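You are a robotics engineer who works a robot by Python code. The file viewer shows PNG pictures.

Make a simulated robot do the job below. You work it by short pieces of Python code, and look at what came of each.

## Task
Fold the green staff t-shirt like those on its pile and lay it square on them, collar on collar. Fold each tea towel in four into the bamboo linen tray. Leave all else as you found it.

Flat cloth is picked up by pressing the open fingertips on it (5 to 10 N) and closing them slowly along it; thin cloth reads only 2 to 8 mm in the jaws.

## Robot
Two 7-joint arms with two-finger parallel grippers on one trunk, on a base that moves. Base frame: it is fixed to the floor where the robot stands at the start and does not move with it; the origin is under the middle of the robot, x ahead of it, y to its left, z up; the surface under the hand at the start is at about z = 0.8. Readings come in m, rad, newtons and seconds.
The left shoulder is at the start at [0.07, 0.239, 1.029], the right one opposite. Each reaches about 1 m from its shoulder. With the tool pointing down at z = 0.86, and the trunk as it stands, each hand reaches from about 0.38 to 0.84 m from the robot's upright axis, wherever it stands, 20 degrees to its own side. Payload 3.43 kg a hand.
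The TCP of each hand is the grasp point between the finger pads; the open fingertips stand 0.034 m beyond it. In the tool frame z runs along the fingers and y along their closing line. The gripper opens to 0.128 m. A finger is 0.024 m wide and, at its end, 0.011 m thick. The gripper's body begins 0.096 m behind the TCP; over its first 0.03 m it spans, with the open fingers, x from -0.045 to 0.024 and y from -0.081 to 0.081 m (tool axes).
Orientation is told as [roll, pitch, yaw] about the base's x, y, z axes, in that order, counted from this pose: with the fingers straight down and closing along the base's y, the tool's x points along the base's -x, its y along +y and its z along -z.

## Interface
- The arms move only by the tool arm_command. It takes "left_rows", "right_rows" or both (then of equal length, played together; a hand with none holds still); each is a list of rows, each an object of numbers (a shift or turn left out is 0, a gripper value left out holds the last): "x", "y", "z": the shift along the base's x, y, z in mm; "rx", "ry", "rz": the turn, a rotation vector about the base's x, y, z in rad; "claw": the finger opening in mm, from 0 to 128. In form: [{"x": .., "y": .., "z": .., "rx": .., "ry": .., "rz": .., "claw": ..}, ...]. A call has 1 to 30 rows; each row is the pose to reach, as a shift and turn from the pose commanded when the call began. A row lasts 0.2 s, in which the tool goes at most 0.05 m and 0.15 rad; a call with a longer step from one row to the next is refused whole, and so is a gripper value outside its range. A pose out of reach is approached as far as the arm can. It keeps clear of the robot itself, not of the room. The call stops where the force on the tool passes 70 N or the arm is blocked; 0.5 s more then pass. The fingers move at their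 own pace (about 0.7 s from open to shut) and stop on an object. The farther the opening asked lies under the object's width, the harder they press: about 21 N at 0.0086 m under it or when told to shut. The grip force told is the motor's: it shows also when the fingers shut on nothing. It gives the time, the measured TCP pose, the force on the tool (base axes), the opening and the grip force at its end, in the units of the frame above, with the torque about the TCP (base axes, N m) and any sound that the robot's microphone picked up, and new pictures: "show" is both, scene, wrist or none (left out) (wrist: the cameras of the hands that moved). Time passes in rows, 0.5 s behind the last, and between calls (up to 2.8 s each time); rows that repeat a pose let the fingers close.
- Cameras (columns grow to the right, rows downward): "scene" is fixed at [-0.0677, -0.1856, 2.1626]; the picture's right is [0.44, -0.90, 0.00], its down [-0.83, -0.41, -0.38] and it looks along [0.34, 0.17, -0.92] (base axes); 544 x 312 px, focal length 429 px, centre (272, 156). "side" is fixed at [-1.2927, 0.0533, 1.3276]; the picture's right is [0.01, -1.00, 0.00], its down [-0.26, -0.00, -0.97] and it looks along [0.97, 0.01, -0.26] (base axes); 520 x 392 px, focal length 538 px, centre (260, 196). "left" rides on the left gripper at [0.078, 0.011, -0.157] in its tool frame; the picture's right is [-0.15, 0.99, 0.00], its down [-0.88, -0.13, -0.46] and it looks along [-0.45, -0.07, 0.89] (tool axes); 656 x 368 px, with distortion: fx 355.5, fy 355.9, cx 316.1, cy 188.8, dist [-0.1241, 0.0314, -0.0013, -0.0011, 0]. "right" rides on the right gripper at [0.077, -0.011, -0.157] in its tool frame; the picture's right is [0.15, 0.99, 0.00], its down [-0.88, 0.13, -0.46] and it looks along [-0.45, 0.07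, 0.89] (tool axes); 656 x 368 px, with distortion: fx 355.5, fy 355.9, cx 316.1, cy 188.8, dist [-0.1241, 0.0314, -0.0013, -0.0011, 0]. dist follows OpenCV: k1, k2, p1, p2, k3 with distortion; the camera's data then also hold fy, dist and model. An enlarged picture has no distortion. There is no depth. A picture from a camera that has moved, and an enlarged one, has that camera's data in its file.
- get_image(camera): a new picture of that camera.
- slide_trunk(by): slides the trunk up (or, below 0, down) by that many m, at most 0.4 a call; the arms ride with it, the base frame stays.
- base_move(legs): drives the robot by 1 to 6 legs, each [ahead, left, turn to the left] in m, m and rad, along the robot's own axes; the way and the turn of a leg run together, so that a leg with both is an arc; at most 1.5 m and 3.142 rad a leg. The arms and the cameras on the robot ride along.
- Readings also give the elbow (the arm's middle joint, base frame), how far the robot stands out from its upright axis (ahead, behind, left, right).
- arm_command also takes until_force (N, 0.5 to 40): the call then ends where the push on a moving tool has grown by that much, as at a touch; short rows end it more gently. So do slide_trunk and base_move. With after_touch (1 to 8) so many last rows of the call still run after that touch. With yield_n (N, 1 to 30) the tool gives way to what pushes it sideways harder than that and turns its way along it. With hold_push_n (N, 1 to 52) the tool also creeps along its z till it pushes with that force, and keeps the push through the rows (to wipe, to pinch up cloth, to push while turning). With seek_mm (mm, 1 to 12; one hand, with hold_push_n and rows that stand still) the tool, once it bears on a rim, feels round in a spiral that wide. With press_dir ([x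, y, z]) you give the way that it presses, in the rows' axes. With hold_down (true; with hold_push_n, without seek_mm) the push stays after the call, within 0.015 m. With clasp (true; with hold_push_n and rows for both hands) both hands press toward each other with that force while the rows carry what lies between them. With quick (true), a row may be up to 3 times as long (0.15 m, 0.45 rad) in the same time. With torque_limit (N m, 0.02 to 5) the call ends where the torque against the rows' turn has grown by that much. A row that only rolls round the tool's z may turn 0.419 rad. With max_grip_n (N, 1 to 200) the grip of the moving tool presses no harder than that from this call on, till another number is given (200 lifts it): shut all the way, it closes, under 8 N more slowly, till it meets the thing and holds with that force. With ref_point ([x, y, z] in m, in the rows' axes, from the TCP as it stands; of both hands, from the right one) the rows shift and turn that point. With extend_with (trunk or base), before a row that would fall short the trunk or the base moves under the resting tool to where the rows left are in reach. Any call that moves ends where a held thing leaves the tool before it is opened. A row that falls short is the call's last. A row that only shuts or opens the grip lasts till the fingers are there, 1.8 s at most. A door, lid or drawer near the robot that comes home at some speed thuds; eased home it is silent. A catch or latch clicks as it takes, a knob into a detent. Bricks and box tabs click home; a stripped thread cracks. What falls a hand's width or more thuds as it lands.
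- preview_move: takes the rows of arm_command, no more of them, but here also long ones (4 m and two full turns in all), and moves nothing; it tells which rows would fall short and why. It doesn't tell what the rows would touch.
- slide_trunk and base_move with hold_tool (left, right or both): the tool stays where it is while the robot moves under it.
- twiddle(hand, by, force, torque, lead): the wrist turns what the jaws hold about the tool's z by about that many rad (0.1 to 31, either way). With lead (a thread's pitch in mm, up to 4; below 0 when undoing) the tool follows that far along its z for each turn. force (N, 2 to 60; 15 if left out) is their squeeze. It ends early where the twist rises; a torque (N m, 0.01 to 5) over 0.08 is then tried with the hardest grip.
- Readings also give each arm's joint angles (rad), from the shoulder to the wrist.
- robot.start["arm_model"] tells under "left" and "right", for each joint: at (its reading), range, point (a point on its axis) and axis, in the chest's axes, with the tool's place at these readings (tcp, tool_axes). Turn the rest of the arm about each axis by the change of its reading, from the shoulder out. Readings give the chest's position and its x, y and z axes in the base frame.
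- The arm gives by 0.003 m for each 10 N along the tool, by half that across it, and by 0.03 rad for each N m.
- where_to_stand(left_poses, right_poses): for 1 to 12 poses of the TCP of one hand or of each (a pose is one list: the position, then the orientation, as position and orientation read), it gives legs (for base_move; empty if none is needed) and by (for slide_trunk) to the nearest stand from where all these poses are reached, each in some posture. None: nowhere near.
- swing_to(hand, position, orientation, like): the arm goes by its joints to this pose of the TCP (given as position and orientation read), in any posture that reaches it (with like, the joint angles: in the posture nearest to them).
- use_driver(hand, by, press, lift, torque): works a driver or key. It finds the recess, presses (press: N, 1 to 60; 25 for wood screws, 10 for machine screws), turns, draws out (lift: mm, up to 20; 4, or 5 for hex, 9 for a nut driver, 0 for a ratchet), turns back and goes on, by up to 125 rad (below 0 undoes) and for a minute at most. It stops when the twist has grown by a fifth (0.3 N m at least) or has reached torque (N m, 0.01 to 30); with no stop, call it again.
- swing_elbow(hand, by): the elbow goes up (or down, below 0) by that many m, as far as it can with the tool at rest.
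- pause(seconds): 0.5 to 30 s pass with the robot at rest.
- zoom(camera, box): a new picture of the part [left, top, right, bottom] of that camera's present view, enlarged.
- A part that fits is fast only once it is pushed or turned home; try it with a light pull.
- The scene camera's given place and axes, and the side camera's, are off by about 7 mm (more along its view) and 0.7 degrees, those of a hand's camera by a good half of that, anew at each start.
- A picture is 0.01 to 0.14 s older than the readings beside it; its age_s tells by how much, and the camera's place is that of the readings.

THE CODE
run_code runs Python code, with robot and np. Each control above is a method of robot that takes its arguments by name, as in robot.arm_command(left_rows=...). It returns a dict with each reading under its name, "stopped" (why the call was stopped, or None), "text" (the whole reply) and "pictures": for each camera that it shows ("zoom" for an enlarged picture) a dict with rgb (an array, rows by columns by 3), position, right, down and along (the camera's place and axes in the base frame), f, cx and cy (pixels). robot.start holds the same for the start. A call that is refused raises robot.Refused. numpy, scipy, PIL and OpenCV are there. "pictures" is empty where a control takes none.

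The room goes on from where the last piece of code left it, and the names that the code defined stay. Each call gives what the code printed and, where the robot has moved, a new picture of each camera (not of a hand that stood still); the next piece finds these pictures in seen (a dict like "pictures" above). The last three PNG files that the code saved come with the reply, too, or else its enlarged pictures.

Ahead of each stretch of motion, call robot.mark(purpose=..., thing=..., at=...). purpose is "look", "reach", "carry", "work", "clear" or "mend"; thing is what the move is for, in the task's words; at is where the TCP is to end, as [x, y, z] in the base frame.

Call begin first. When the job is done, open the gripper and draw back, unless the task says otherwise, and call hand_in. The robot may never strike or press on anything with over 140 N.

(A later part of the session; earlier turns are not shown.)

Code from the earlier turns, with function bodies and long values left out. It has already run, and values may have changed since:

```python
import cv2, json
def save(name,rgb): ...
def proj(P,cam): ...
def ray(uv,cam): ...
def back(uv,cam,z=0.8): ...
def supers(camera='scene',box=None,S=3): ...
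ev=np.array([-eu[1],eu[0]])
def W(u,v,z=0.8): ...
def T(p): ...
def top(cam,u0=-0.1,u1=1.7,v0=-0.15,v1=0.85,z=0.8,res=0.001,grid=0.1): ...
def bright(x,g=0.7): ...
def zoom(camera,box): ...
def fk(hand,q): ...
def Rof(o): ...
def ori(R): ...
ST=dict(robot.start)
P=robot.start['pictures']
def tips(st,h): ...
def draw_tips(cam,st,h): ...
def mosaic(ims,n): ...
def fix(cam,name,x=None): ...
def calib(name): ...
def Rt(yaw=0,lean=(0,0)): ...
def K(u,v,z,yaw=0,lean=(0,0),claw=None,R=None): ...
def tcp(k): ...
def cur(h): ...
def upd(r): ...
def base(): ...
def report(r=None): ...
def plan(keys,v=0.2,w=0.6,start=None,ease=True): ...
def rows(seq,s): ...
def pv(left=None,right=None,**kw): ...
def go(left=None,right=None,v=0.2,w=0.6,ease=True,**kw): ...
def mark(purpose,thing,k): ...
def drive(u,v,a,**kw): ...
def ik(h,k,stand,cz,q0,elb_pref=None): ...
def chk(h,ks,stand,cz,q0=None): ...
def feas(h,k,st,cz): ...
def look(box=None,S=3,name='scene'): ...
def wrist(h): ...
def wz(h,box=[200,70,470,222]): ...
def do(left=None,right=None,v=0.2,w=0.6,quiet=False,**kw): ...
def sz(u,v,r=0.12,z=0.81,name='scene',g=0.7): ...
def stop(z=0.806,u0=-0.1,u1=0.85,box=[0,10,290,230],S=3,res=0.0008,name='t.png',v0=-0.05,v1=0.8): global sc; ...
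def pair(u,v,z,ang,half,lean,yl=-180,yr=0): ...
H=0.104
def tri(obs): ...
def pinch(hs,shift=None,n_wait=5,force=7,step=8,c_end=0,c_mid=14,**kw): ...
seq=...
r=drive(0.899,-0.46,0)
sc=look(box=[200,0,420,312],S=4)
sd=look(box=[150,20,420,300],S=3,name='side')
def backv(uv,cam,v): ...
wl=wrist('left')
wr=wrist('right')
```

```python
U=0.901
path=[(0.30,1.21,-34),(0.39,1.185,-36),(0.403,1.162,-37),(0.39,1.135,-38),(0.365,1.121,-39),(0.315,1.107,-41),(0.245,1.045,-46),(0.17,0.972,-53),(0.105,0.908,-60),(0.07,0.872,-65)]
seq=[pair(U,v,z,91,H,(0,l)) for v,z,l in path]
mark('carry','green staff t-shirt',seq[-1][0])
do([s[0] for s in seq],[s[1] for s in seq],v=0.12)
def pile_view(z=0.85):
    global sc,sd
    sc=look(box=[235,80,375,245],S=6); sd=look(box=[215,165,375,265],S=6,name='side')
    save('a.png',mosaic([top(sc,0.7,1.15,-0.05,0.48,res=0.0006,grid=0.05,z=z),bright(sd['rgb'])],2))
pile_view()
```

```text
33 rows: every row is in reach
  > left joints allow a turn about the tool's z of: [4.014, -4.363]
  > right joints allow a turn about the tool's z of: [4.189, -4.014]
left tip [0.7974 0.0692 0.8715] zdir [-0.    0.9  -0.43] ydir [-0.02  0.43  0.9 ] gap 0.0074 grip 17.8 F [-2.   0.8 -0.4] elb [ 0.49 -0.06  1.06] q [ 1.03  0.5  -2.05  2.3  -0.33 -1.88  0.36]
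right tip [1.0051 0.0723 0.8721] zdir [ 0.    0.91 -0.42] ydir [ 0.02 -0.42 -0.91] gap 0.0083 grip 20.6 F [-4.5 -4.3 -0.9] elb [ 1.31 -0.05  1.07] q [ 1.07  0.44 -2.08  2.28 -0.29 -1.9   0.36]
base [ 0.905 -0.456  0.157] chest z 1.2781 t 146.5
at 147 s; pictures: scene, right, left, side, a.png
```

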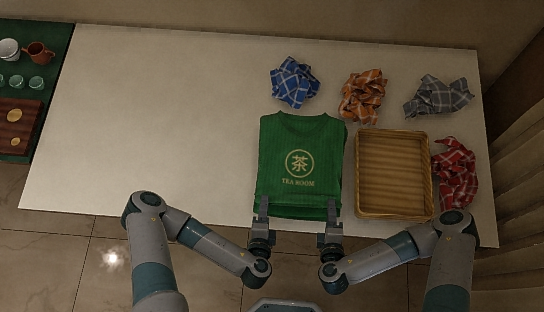

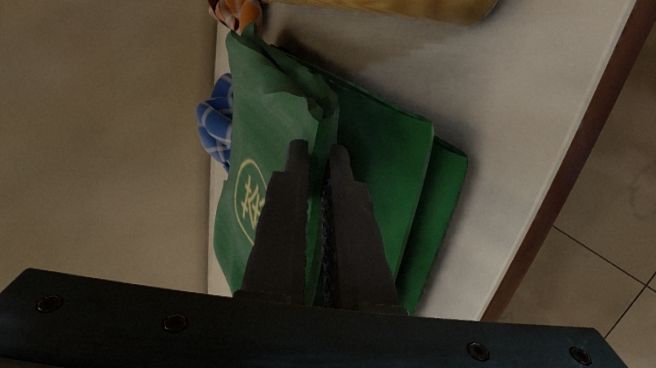

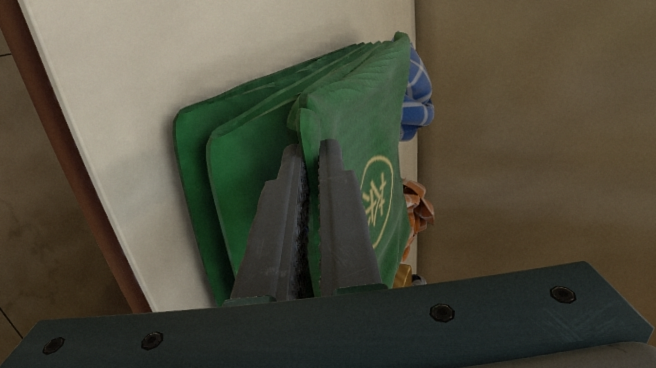

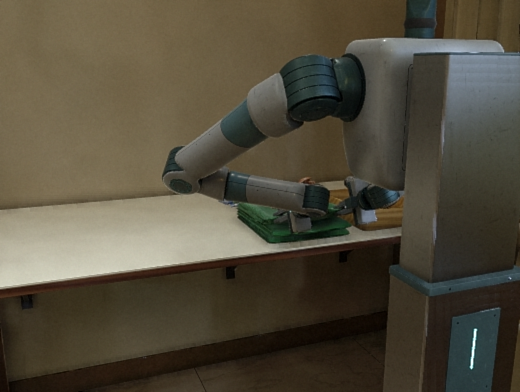

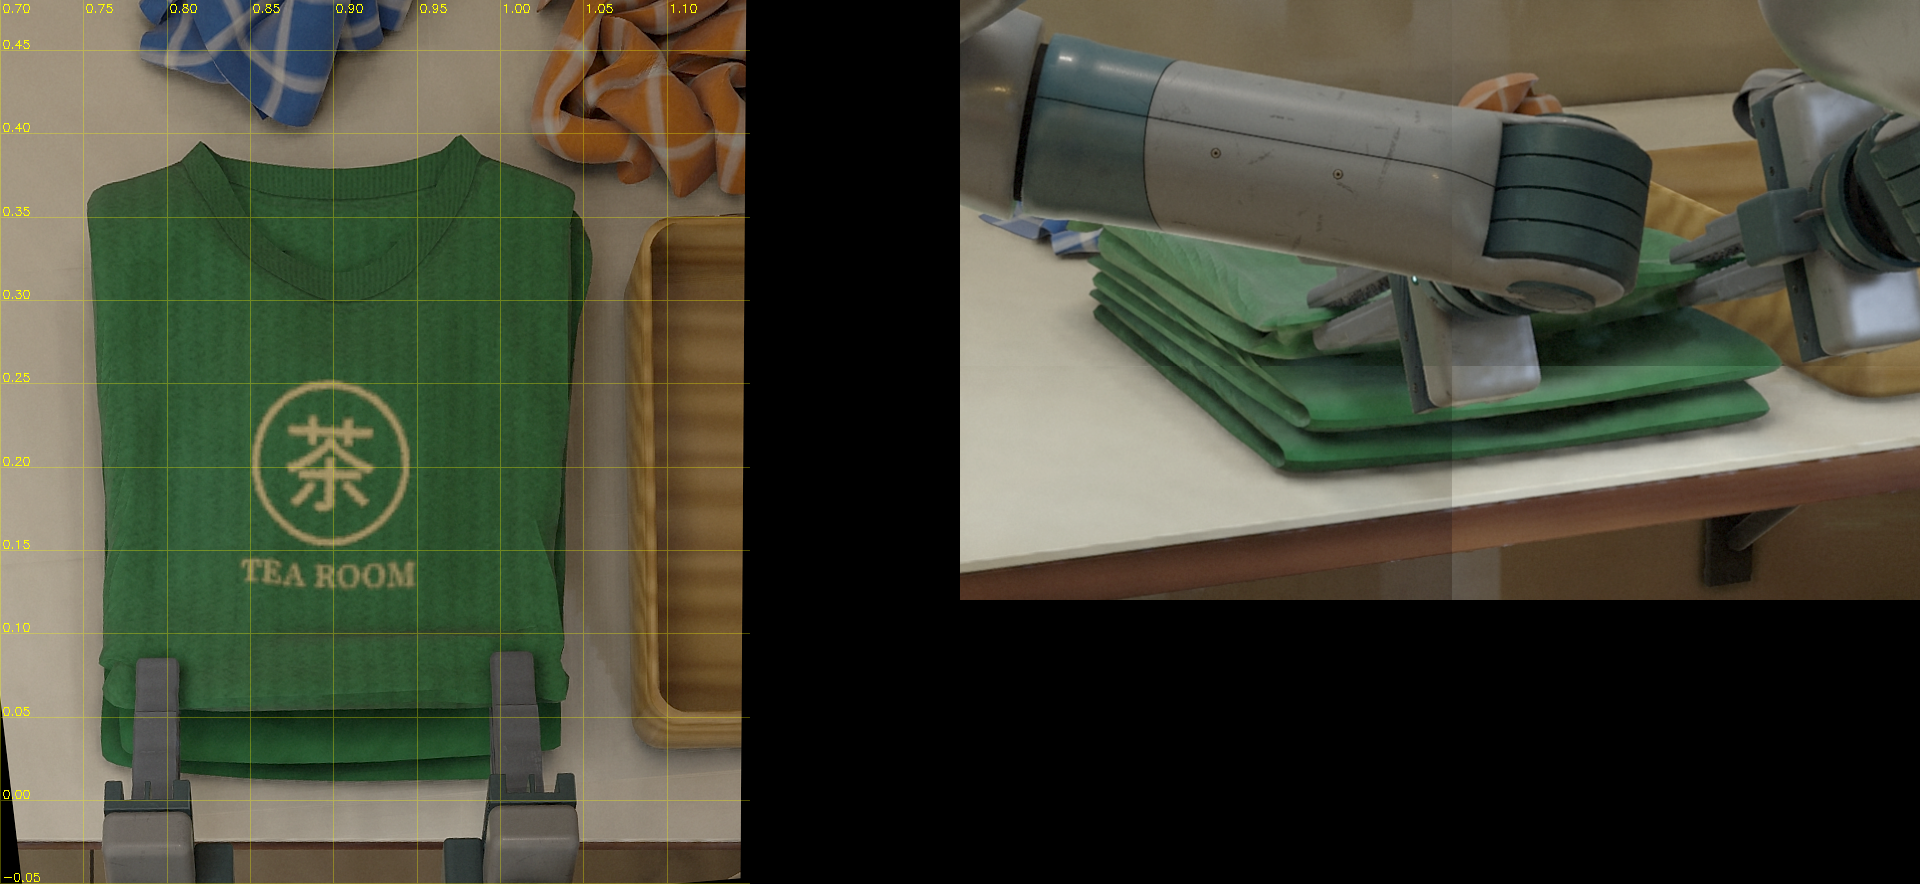

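```python
seq=[pair(U,0.056,0.862,91,H,(0,-68)),pair(U,0.052,0.857,91,H,(0,-69))]
do([s[0] for s in seq],[s[1] for s in seq],v=0.05,quiet=True)
def wc(p,c,t=None): return tuple(k|{'c':c}|({'t':t} if t else {}) for k in p)
seq=[wc(pair(U,0.052,0.862,91,H,(0,-69)),24,0.5),wc(pair(U,0.025,0.868,91,H,(0,-69)),26),wc(pair(U,0.0,0.88,91,H,(0,-65)),26),wc(pair(U,0.0,0.94,91,H+0.01,(0,-45)),40)]
mark('clear','green staff t-shirt',seq[-1][0])
do([s[0] for s in seq],[s[1] for s in seq],v=0.1); pile_view()
```

```text
4 rows: every row is in reach
10 rows: left hand would fall short: row 8, 9, 10 (row 8: joint 4 at its end (1 is at the shoulder); short by 0.021 m and 0.105 rad; the last pose is in reach with the trunk moved by 0.1 m; with extend_with the robot looks for a place from which the rows are in reach)
right hand would fall short: row 8, 9, 10 (row 8: joint 4, 6 at its end (1 is at the shoulder); short by 0.014 m and 0.07 rad; the last pose is in reach with the trunk moved by 0.1 m; with extend_with the robot looks for a place from which the rows are in reach)
Traceback (most recent call last):
  File "code42", line 7, in <module>
    do([s[0] for s in seq],[s[1] for s in seq],v=0.1); pile_view()
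    ~~^^^^^^^^^^^^^^^^^^^^^^^^^^^^^^^^^^^^^^^^^^^^^^^
  File "code18", line 4, in do
    if 'fall short' in t: raise RuntimeError('not in reach')
                          ^^^^^^^^^^^^^^^^^^^^^^^^^^^^^^^^^^
RuntimeError: not in reach
at 148 s; pictures: scene, right, left, side
```

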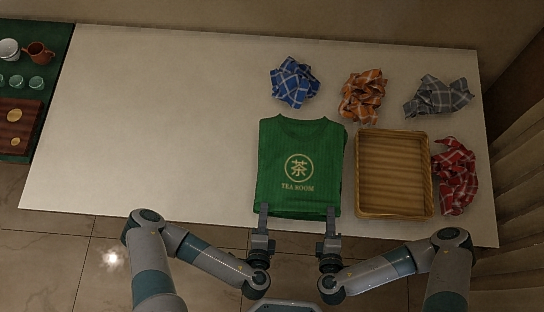

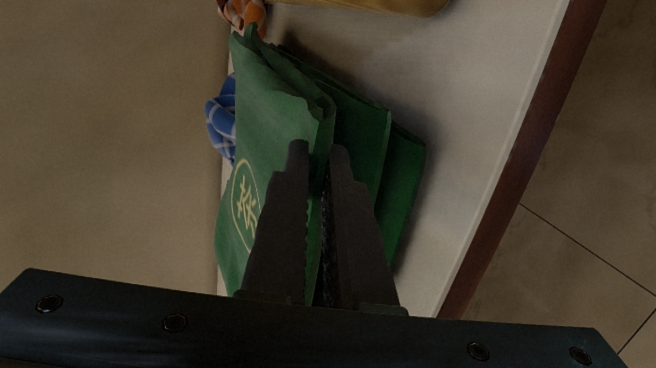

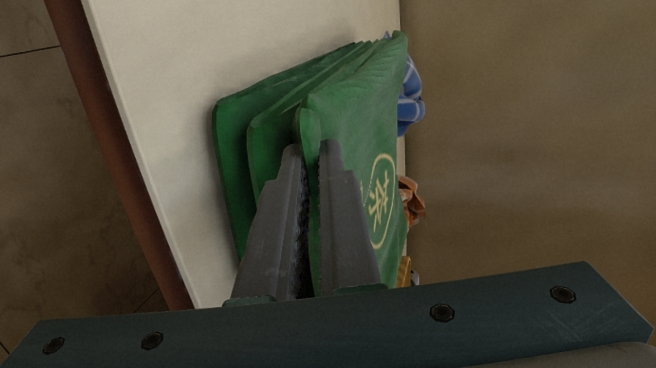

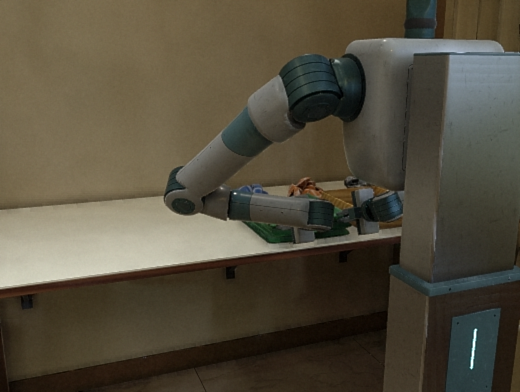

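```python
seq=[wc(pair(U,0.052,0.862,91,H,(0,-69)),24,0.5),wc(pair(U,0.025,0.867,91,H,(0,-68)),26),wc(pair(U,0.006,0.872,91,H,(0,-65)),26),wc(pair(U,0.02,0.915,91,H+0.03,(0,-52)),34),wc(pair(U,0.12,0.98,91,H+0.09,(0,-35)),44)]
mark('clear','green staff t-shirt',seq[-1][0])
do([s[0] for s in seq],[s[1] for s in seq],v=0.13); pile_view()
```

```text
14 rows: left hand would fall short: row 7, 8, 9, 10, 11, 12, 13, 14 (row 7: joint 4 at its end (1 is at the shoulder); short by 0.015 m and 0.052 rad; another posture of the arm reaches the last pose; with extend_with the robot looks for a place from which the rows are in reach)
right hand would fall short: row 7, 8, 9, 10, 11, 12 (row 7: joint 4 at its end (1 is at the shoulder); short by 0.006 m and 0.017 rad; another posture of the arm reaches the last pose; with extend_with the robot looks for a place from which the rows are in reach)
Traceback (most recent call last):
  File "code43", line 4, in <module>
    do([s[0] for s in seq],[s[1] for s in seq],v=0.13); pile_view()
    ~~^^^^^^^^^^^^^^^^^^^^^^^^^^^^^^^^^^^^^^^^^^^^^^^^
  File "code18", line 4, in do
    if 'fall short' in t: raise RuntimeError('not in reach')
                          ^^^^^^^^^^^^^^^^^^^^^^^^^^^^^^^^^^
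RuntimeError: not in reach
at 148 s; pictures: scene, side
```

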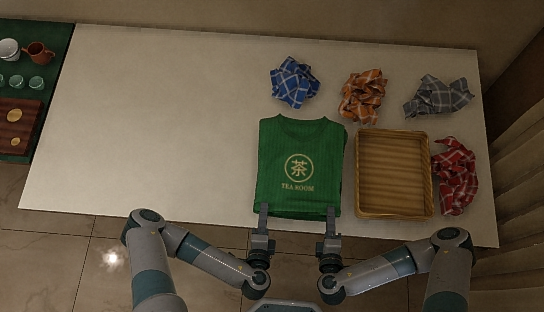

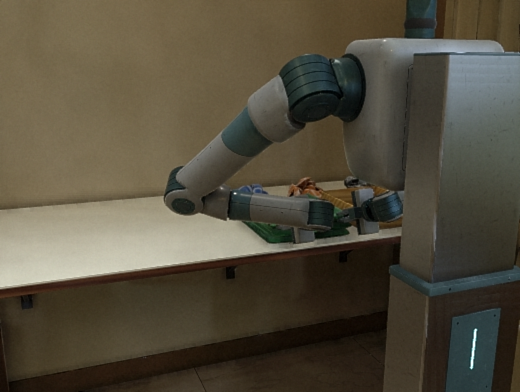

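```python
seq=[wc(pair(U,0.052,0.862,91,H,(0,-69)),24,0.5),wc(pair(U,0.025,0.865,91,H,(0,-69)),26),wc(pair(U,0.004,0.866,91,H,(0,-69)),26)]
mark('clear','green staff t-shirt',pair(U,0.004,0.966,91,H,(0,-69))[0])
do([s[0] for s in seq],[s[1] for s in seq],v=0.08)
r=upd(robot.slide_trunk(by=0.1)); report(r); pile_view()
```

```text
7 rows: every row is in reach
  > left joints allow a turn about the tool's z of: [3.142, -4.189]
  > right joints allow a turn about the tool's z of: [4.189, -3.142]
left tip [0.7971 0.0023 0.8662] zdir [-0.    0.93 -0.35] ydir [-0.02  0.35  0.93] gap 0.0265 grip 0.1 F [-3.4  1.8 -0.9] elb [ 0.47 -0.17  0.97] q [ 0.63  0.56 -1.83  2.34 -0.74 -1.86  0.04]
right tip [1.0053 0.0054 0.8664] zdir [-0.    0.93 -0.36] ydir [ 0.01 -0.36 -0.93] gap 0.0246 grip 0.0 F [-3.5 -4.1 -0.6] elb [ 1.33 -0.15  0.97] q [ 0.68  0.51 -1.87  2.33 -0.7  -1.9   0.04]
base [ 0.904 -0.456  0.157] chest z 1.2782 t 150.2
left tip [0.7965 0.0023 0.9651] zdir [ 0.    0.93 -0.35] ydir [-0.01  0.35  0.93] gap 0.0265 grip 0.1 F [-3.   1.6 -0.9] elb [ 0.47 -0.17  1.07] q [ 0.63  0.56 -1.83  2.34 -0.74 -1.86  0.04]
right tip [1.0054 0.0053 0.9656] zdir [-0.    0.93 -0.36] ydir [ 0.01 -0.36 -0.93] gap 0.0246 grip 0.1 F [-4.  -4.5 -1.3] elb [ 1.33 -0.15  1.07] q [ 0.68  0.51 -1.87  2.33 -0.7  -1.9   0.04]
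base [ 0.905 -0.456  0.157] chest z 1.378 t 152.1
at 152 s; pictures: scene, right, left, side, a.png
```

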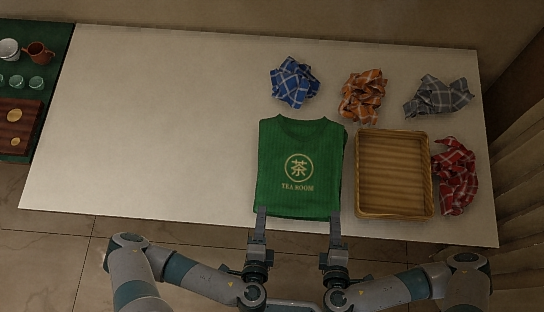

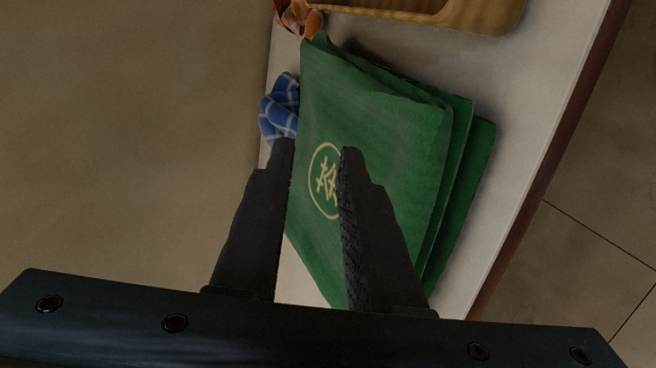

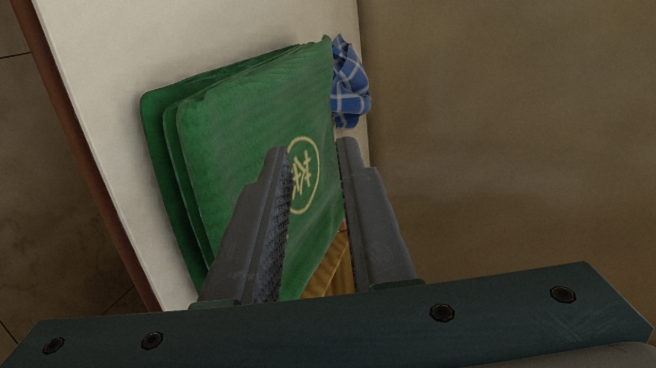

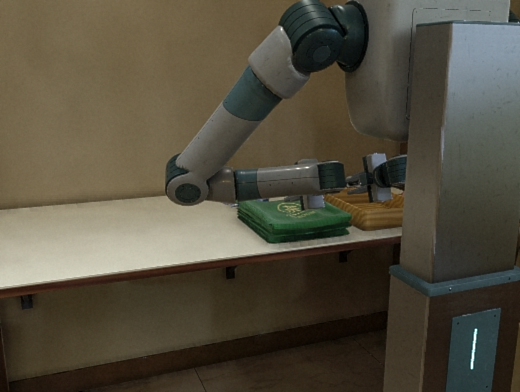

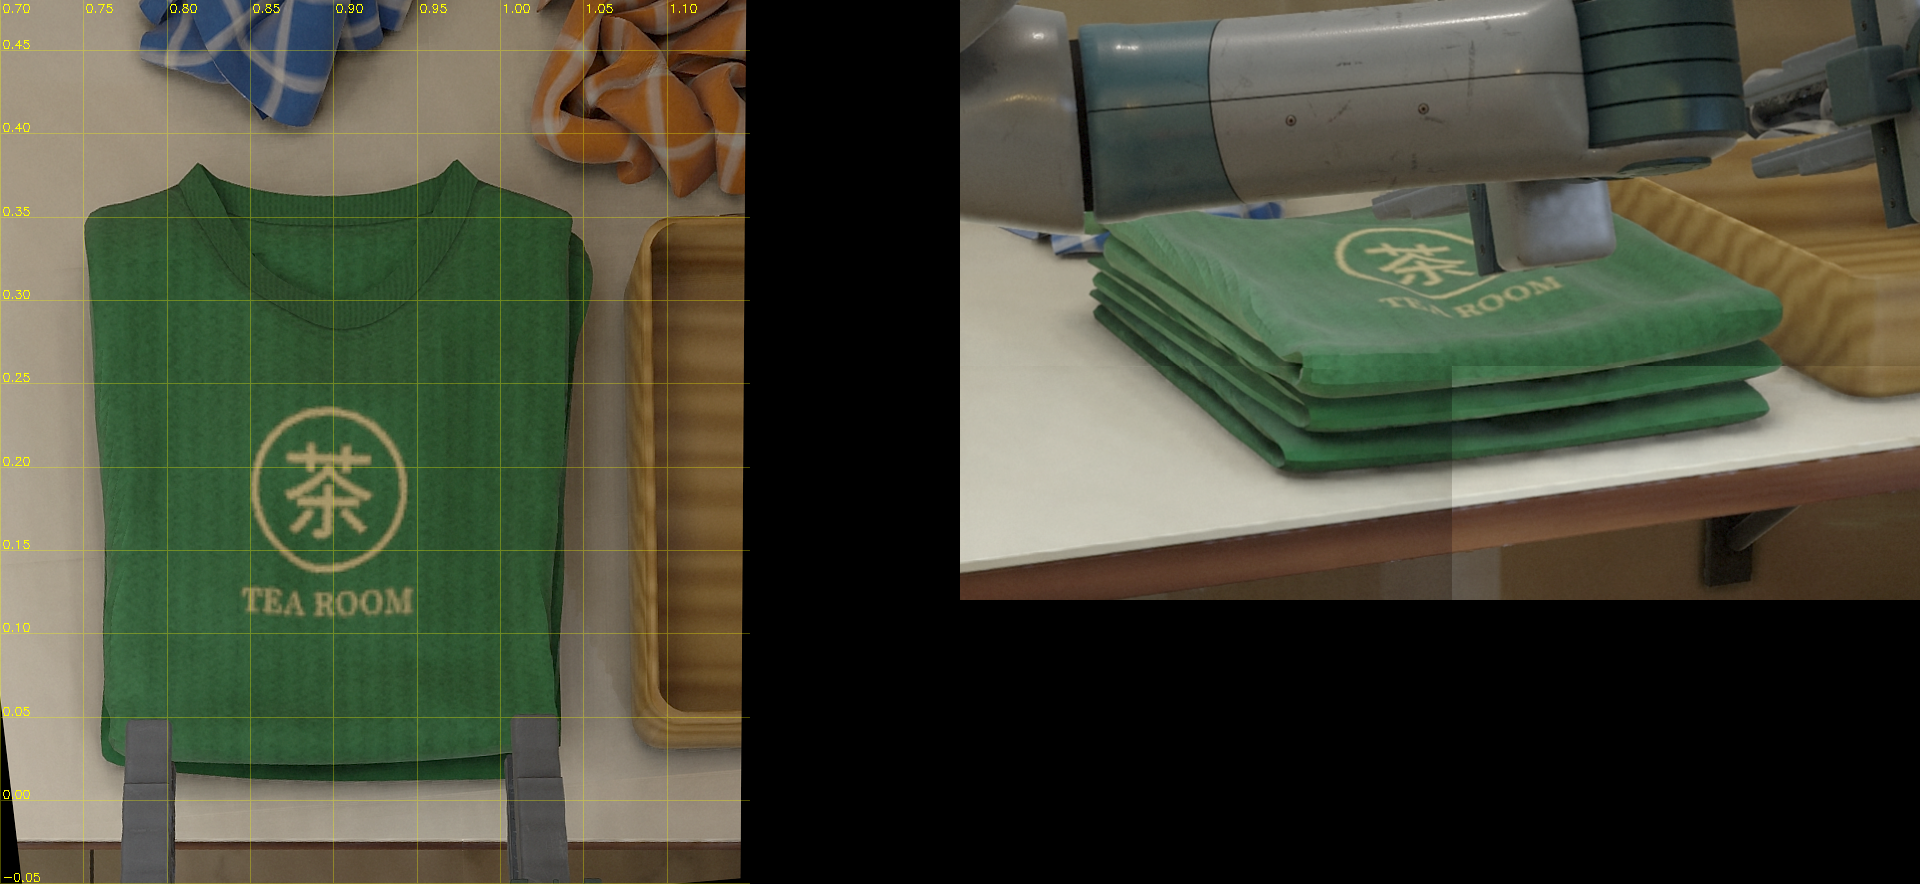

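```python
TC=dict(blue=(0.865,0.54),orange=(1.115,0.51),grey=(1.39,0.53),red=(1.42,0.22))
def patch(u,v,r=0.15,z=0.82,S=6,name='scene',k=1.0):
    c=proj(W(u,v,z),fix(P[name],name))[0]; d=np.linalg.norm(W(u,v,z)-P[name]['position']); w=int(r/d*P[name]['f']); H_,Wd=P[name]['rgb'].shape[:2]
    l=int(np.clip(c[0]-w,0,Wd-2*w)); t=int(np.clip(c[1]-w,0,H_-2*w))
    return look(box=[l,t,l+2*w,t+2*w],S=S,name=name)
def up(cam,k):
    c=dict(cam); c['rgb']=cv2.resize(np.ascontiguousarray(cam['rgb']),None,fx=k,fy=k,interpolation=cv2.INTER_CUBIC)
    for a in('f','fy','cx','cy'):
        if a in c: c[a]=c[a]*k
    return c
def show(cam,g=0.6,step=100):
    im=bright(cam['rgb'],g).copy()
    for x in range(0,im.shape[1],step): cv2.line(im,(x,0),(x,8),(255,255,0),1); cv2.putText(im,str(x),(x+2,20),cv2.FONT_HERSHEY_SIMPLEX,0.4,(255,255,0),1)
    for y in range(step,im.shape[0],step): cv2.line(im,(0,y),(8,y),(255,255,0),1); cv2.putText(im,str(y),(10,y+4),cv2.FONT_HERSHEY_SIMPLEX,0.4,(255,255,0),1)
    return im
PT={n:up(patch(*c,r=0.16),2) for n,c in TC.items()}
save('a.png',mosaic([show(PT['blue']),show(PT['orange'])],2)); save('b.png',mosaic([show(PT['grey']),show(PT['red'])],2))
```

```text
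at 152 s; pictures: none, as the robot has not moved
```

View /workdir/runs/start0/a.png

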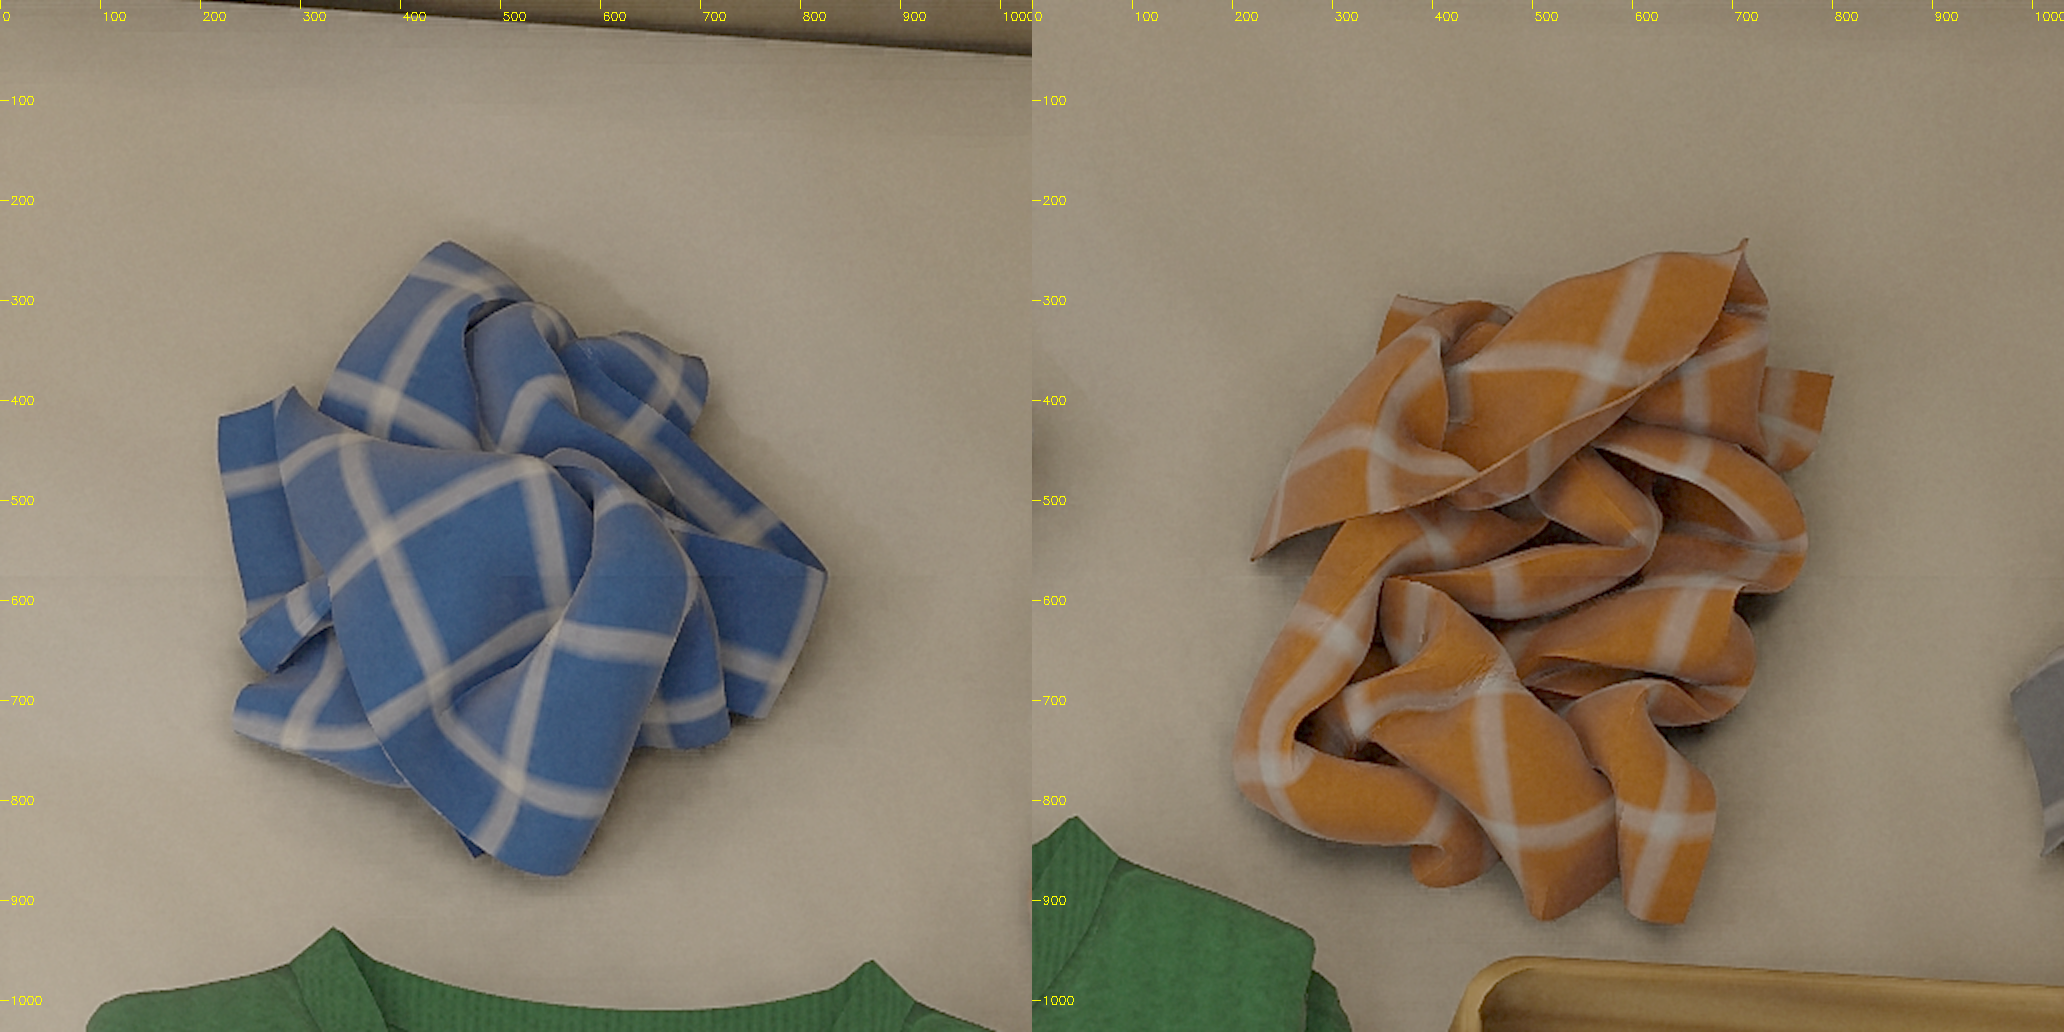

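View /workdir/runs/start0/b.png

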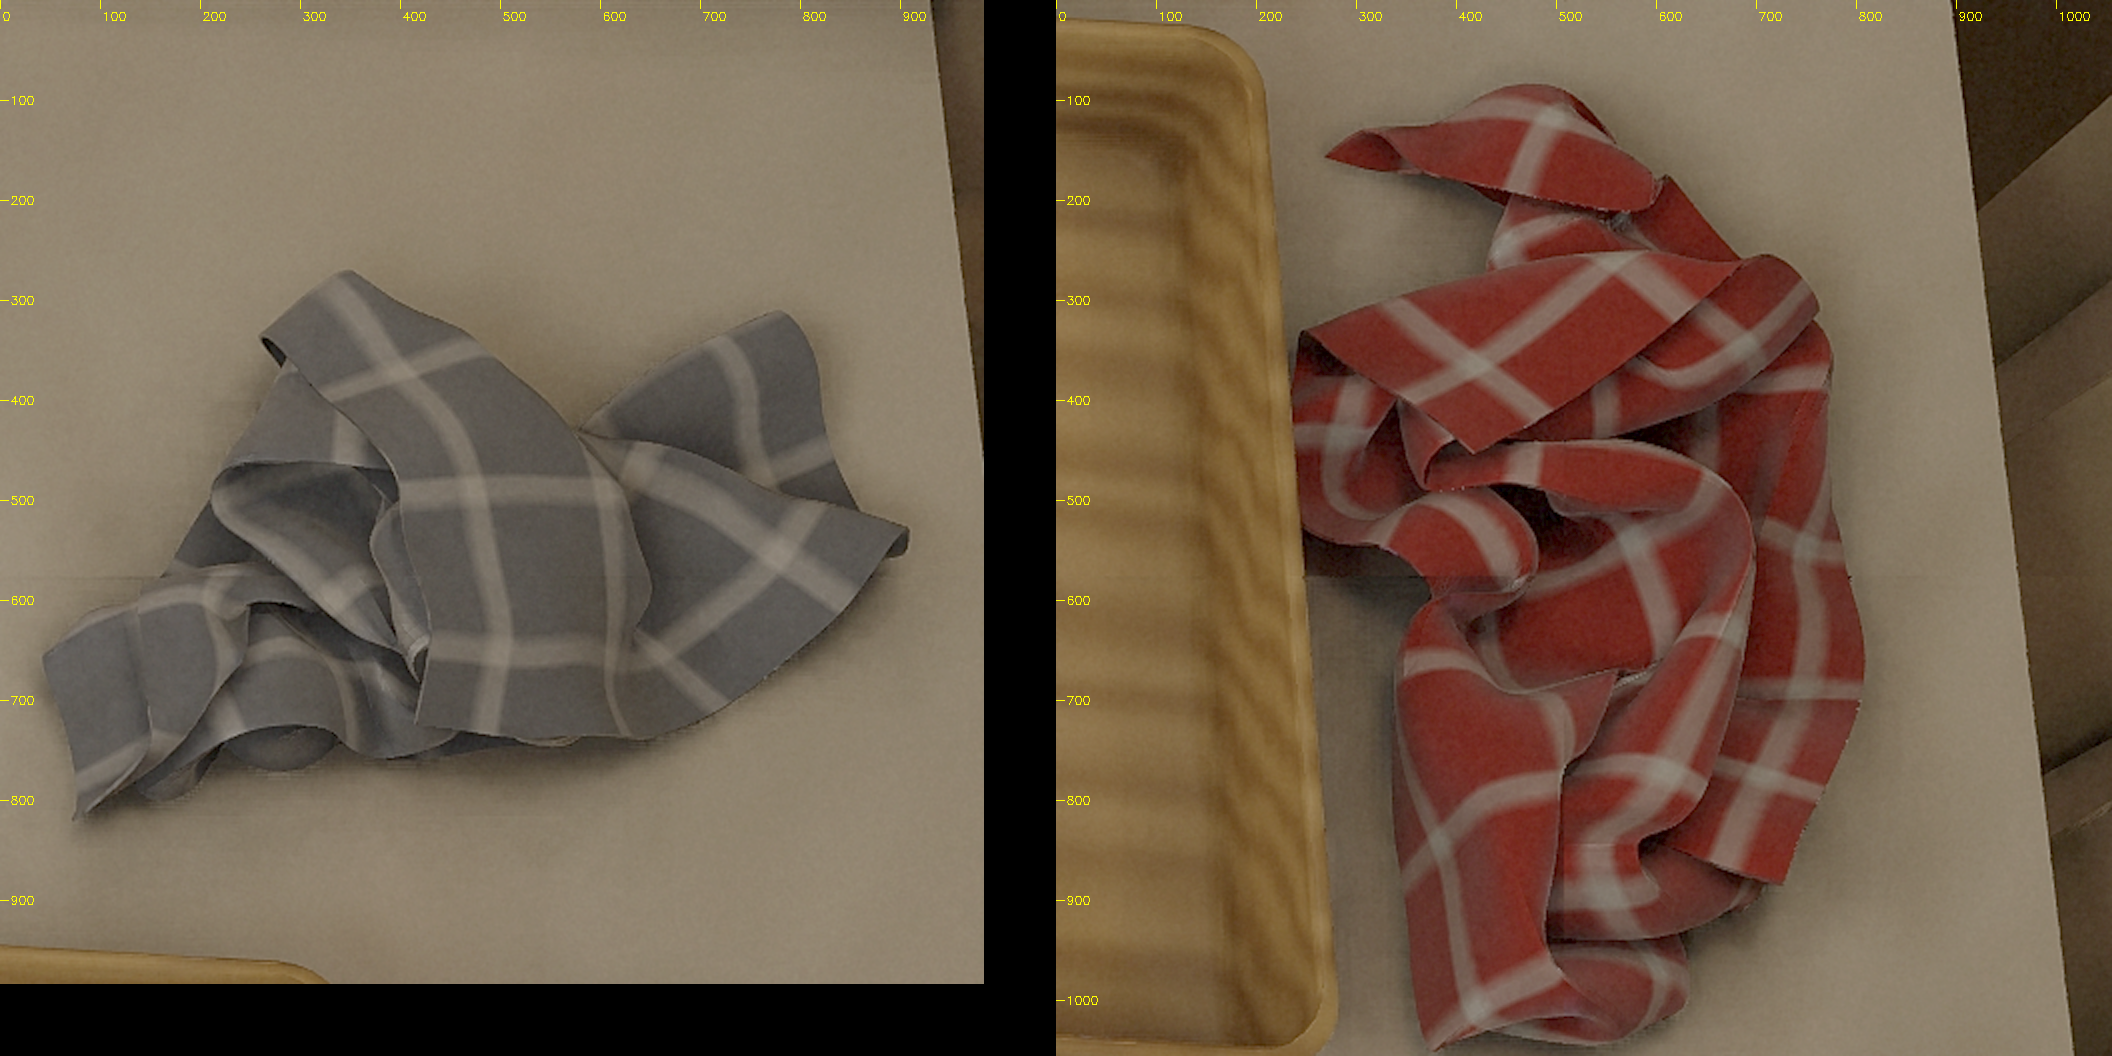

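```python
for uv in[(219,418),(246,617),(295,388),(476,857),(765,717)]: print(uv,T(back(uv,PT['blue'],0.803)).round(3))
def Hz(u,v,z,phi,pitch=90,claw=None):
    """fingers point level at azimuth phi (0: +u, 90: +v), camera below; pitch 0 is straight down"""
    a=np.radians(phi); return K(u,v,z,yaw=-90+phi,lean=(-pitch*np.cos(a),-pitch*np.sin(a)),claw=claw)
bu,bv,_=base()
L=[K(0.78,0.07,1.0,yaw=-85,lean=(-35,-50),claw=40),Hz(bu-0.14,bv+0.52,1.08,20,claw=60)]
Rr=[K(1.05,0.11,0.98,yaw=91,lean=(0,-45),claw=40),K(bu+0.27,bv+0.68,1.0,yaw=91,lean=(0,-5),claw=44)]
mark('reach','blue tea towel',K(0.775,0.57,0.95))
do(L,Rr,v=0.22,w=0.65)
r=drive(0.52,-0.15,0); report(r)
save('a.png',mosaic([show(zoom('right',[130,0,530,225])),top(wrist('right'),0.68,1.0,0.42,0.70,res=0.0004,grid=0.02,z=0.803)],2))
```

```text
(219, 418) [0.768 0.583 0.803]
(246, 617) [0.782 0.512 0.803]
(295, 388) [0.791 0.596 0.803]
(476, 857) [0.858 0.434 0.803]
(765, 717) [0.943 0.49  0.803]
15 rows: every row is in reach
  > left joints allow a turn about the tool's z of: [4.887, -2.967]
  > right joints allow a turn about the tool's z of: [4.014, -2.269]
left tip [0.7653 0.0635 1.0809] zdir [0.94 0.34 0.  ] ydir [-0.34  0.94 -0.  ] gap 0.0605 grip 0.0 F [-1.1 -1.3 -0.5] elb [ 0.3  -0.27  1.19] q [ 0.5   1.1  -1.07  1.95 -0.02  0.49  0.94]
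right tip [1.1735 0.2244 1.0002] zdir [-0.    0.09 -1.  ] ydir [ 0.02 -1.   -0.09] gap 0.0436 grip 0.0 F [-4.2 -1.6  0.4] elb [ 1.4  -0.06  1.25] q [ 1.18  0.68 -1.22  1.55  1.2  -1.59 -0.8 ]
base [ 0.904 -0.456  0.157] chest z 1.3778 t 156.5
left tip [0.3787 0.3663 1.0816] zdir [ 0.94  0.34 -0.  ] ydir [-0.34  0.94 -0.  ] gap 0.0605 grip 0.0 F [-1.6 -1.5 -0.8] elb [-0.09  0.03  1.19] q [ 0.5   1.1  -1.07  1.95 -0.02  0.5   0.94]
right tip [0.7869 0.5284 1.0008] zdir [-0.01  0.09 -1.  ] ydir [ 0.02 -1.   -0.09] gap 0.0436 grip 0.3 F [-4.1 -1.3  0.3] elb [1.01 0.24 1.25] q [ 1.18  0.69 -1.22  1.56  1.2  -1.59 -0.8 ]
base [ 0.522 -0.155  0.215] chest z 1.3778 t 159.5
at 160 s; pictures: scene, right, left, side, a.png
```

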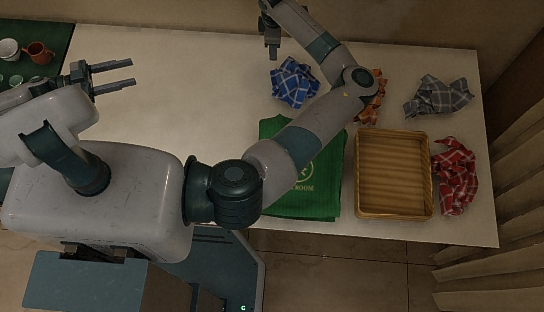

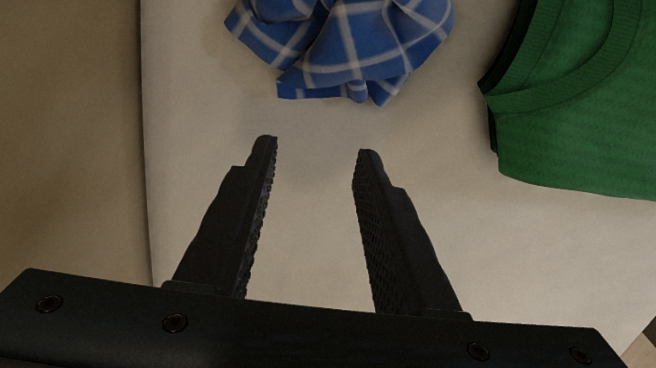

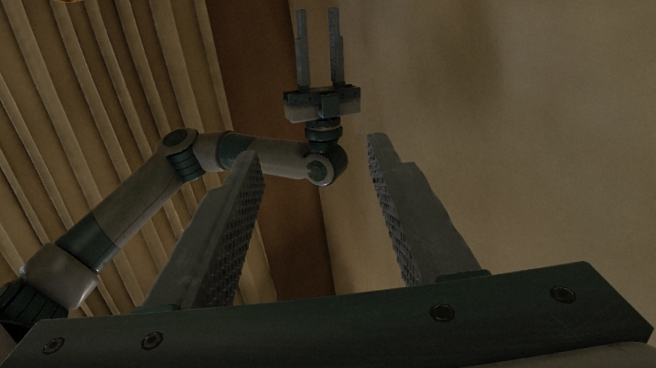

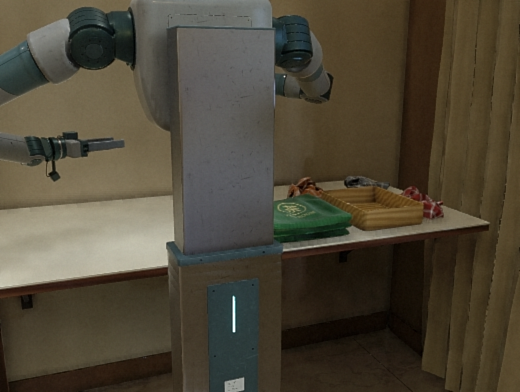

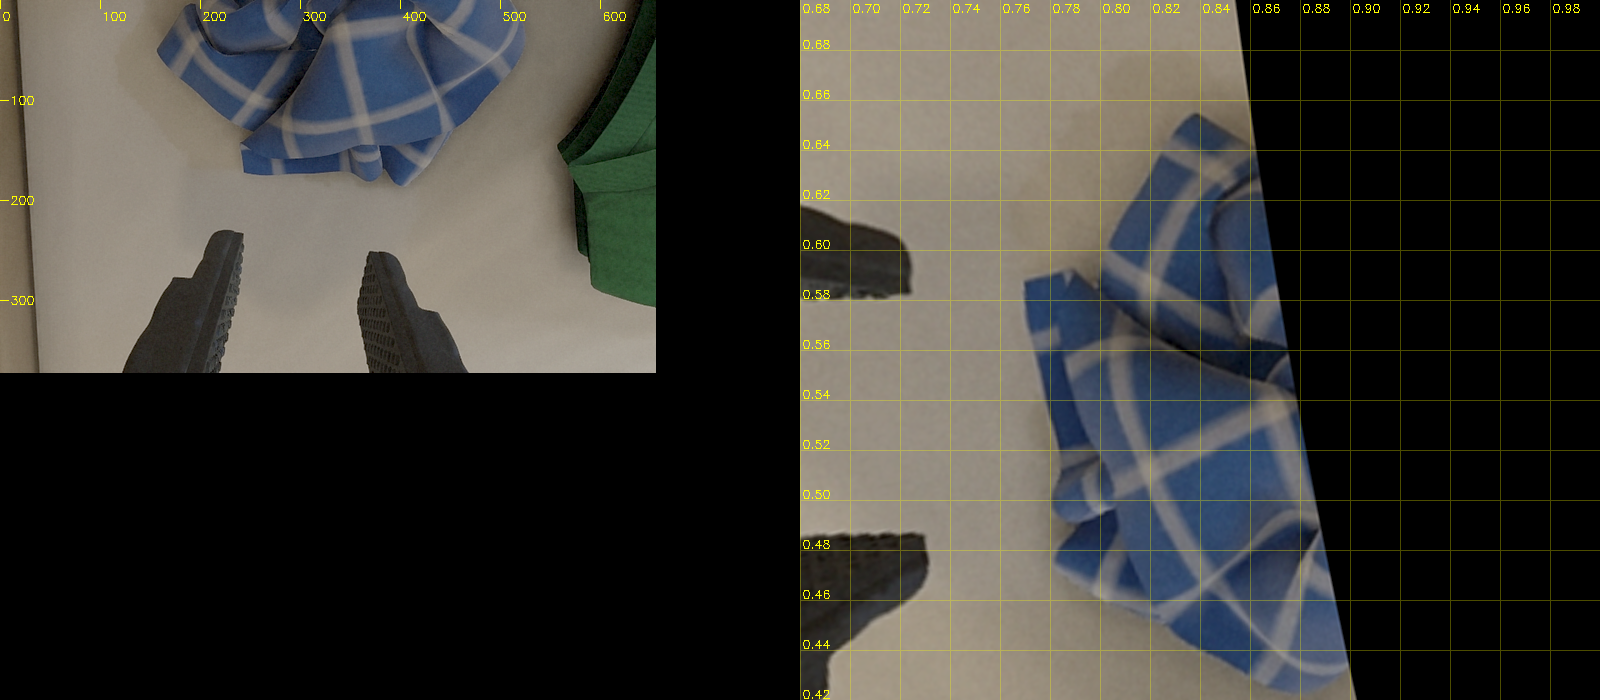

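```python
g=K(0.779,0.564,0.808,yaw=100,claw=42)
mark('reach','blue tea towel',g)
do(None,[K(0.772,0.562,0.87,yaw=100,claw=42),g],v=0.18,quiet=True)
save('b.png',wz('right'))
r=pinch(['right'],n_wait=4,force=6); report(r)
a=wz('right')
assert ST['right_finger_gap']>0.0005
mark('carry','blue tea towel',K(0.6,0.42,1.42))
do(None,[K(0.77,0.56,0.86,yaw=100),K(0.74,0.54,0.98,yaw=98)],v=0.15)
save('a.png',mosaic([a,wz('right'),show(zoom('left',[200,0,460,146]))],2))
```

```text
7 rows: every row is in reach
  > right joints allow a turn about the tool's z of: [5.061, -1.745]
left tip [0.3767 0.3679 1.0806] zdir [0.94 0.34 0.  ] ydir [-0.34  0.94 -0.  ] gap 0.0605 grip 0.1 F [-1.  -1.3 -0.5] elb [-0.09  0.03  1.19] q [ 0.5   1.1  -1.07  1.95 -0.02  0.5   0.94]
right tip [0.7774 0.566  0.8021] zdir [ 0. -0. -1.] ydir [ 0.18 -0.98  0.  ] gap 0.0053 grip 4.2 F [-4.8 -2.2  6.2] elb [0.9  0.26 1.17] q [ 1.02  0.42 -1.27  0.92  1.13 -1.31 -1.25]
base [ 0.521 -0.155  0.215] chest z 1.3778 t 170.0
8 rows: every row is in reach
  > right joints allow a turn about the tool's z of: [4.189, -2.094]
left tip [0.377  0.3681 1.0806] zdir [0.94 0.34 0.  ] ydir [-0.34  0.94 -0.  ] gap 0.0605 grip 0.1 F [-0.9 -1.  -0.2] elb [-0.09  0.03  1.19] q [ 0.5   1.1  -1.07  1.95 -0.02  0.5   0.94]
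right tip [0.7398 0.5395 0.9774] zdir [-0.  0. -1.] ydir [ 0.14 -0.99 -0.  ] gap 0.0022 grip 20.4 F [-4.1 -1.3  0.2] elb [0.96 0.27 1.24] q [ 1.17  0.54 -1.22  1.39  1.21 -1.63 -0.93]
base [ 0.521 -0.155  0.215] chest z 1.3777 t 172.1
at 172 s; pictures: scene, right, left, side, b.png, a.png
```

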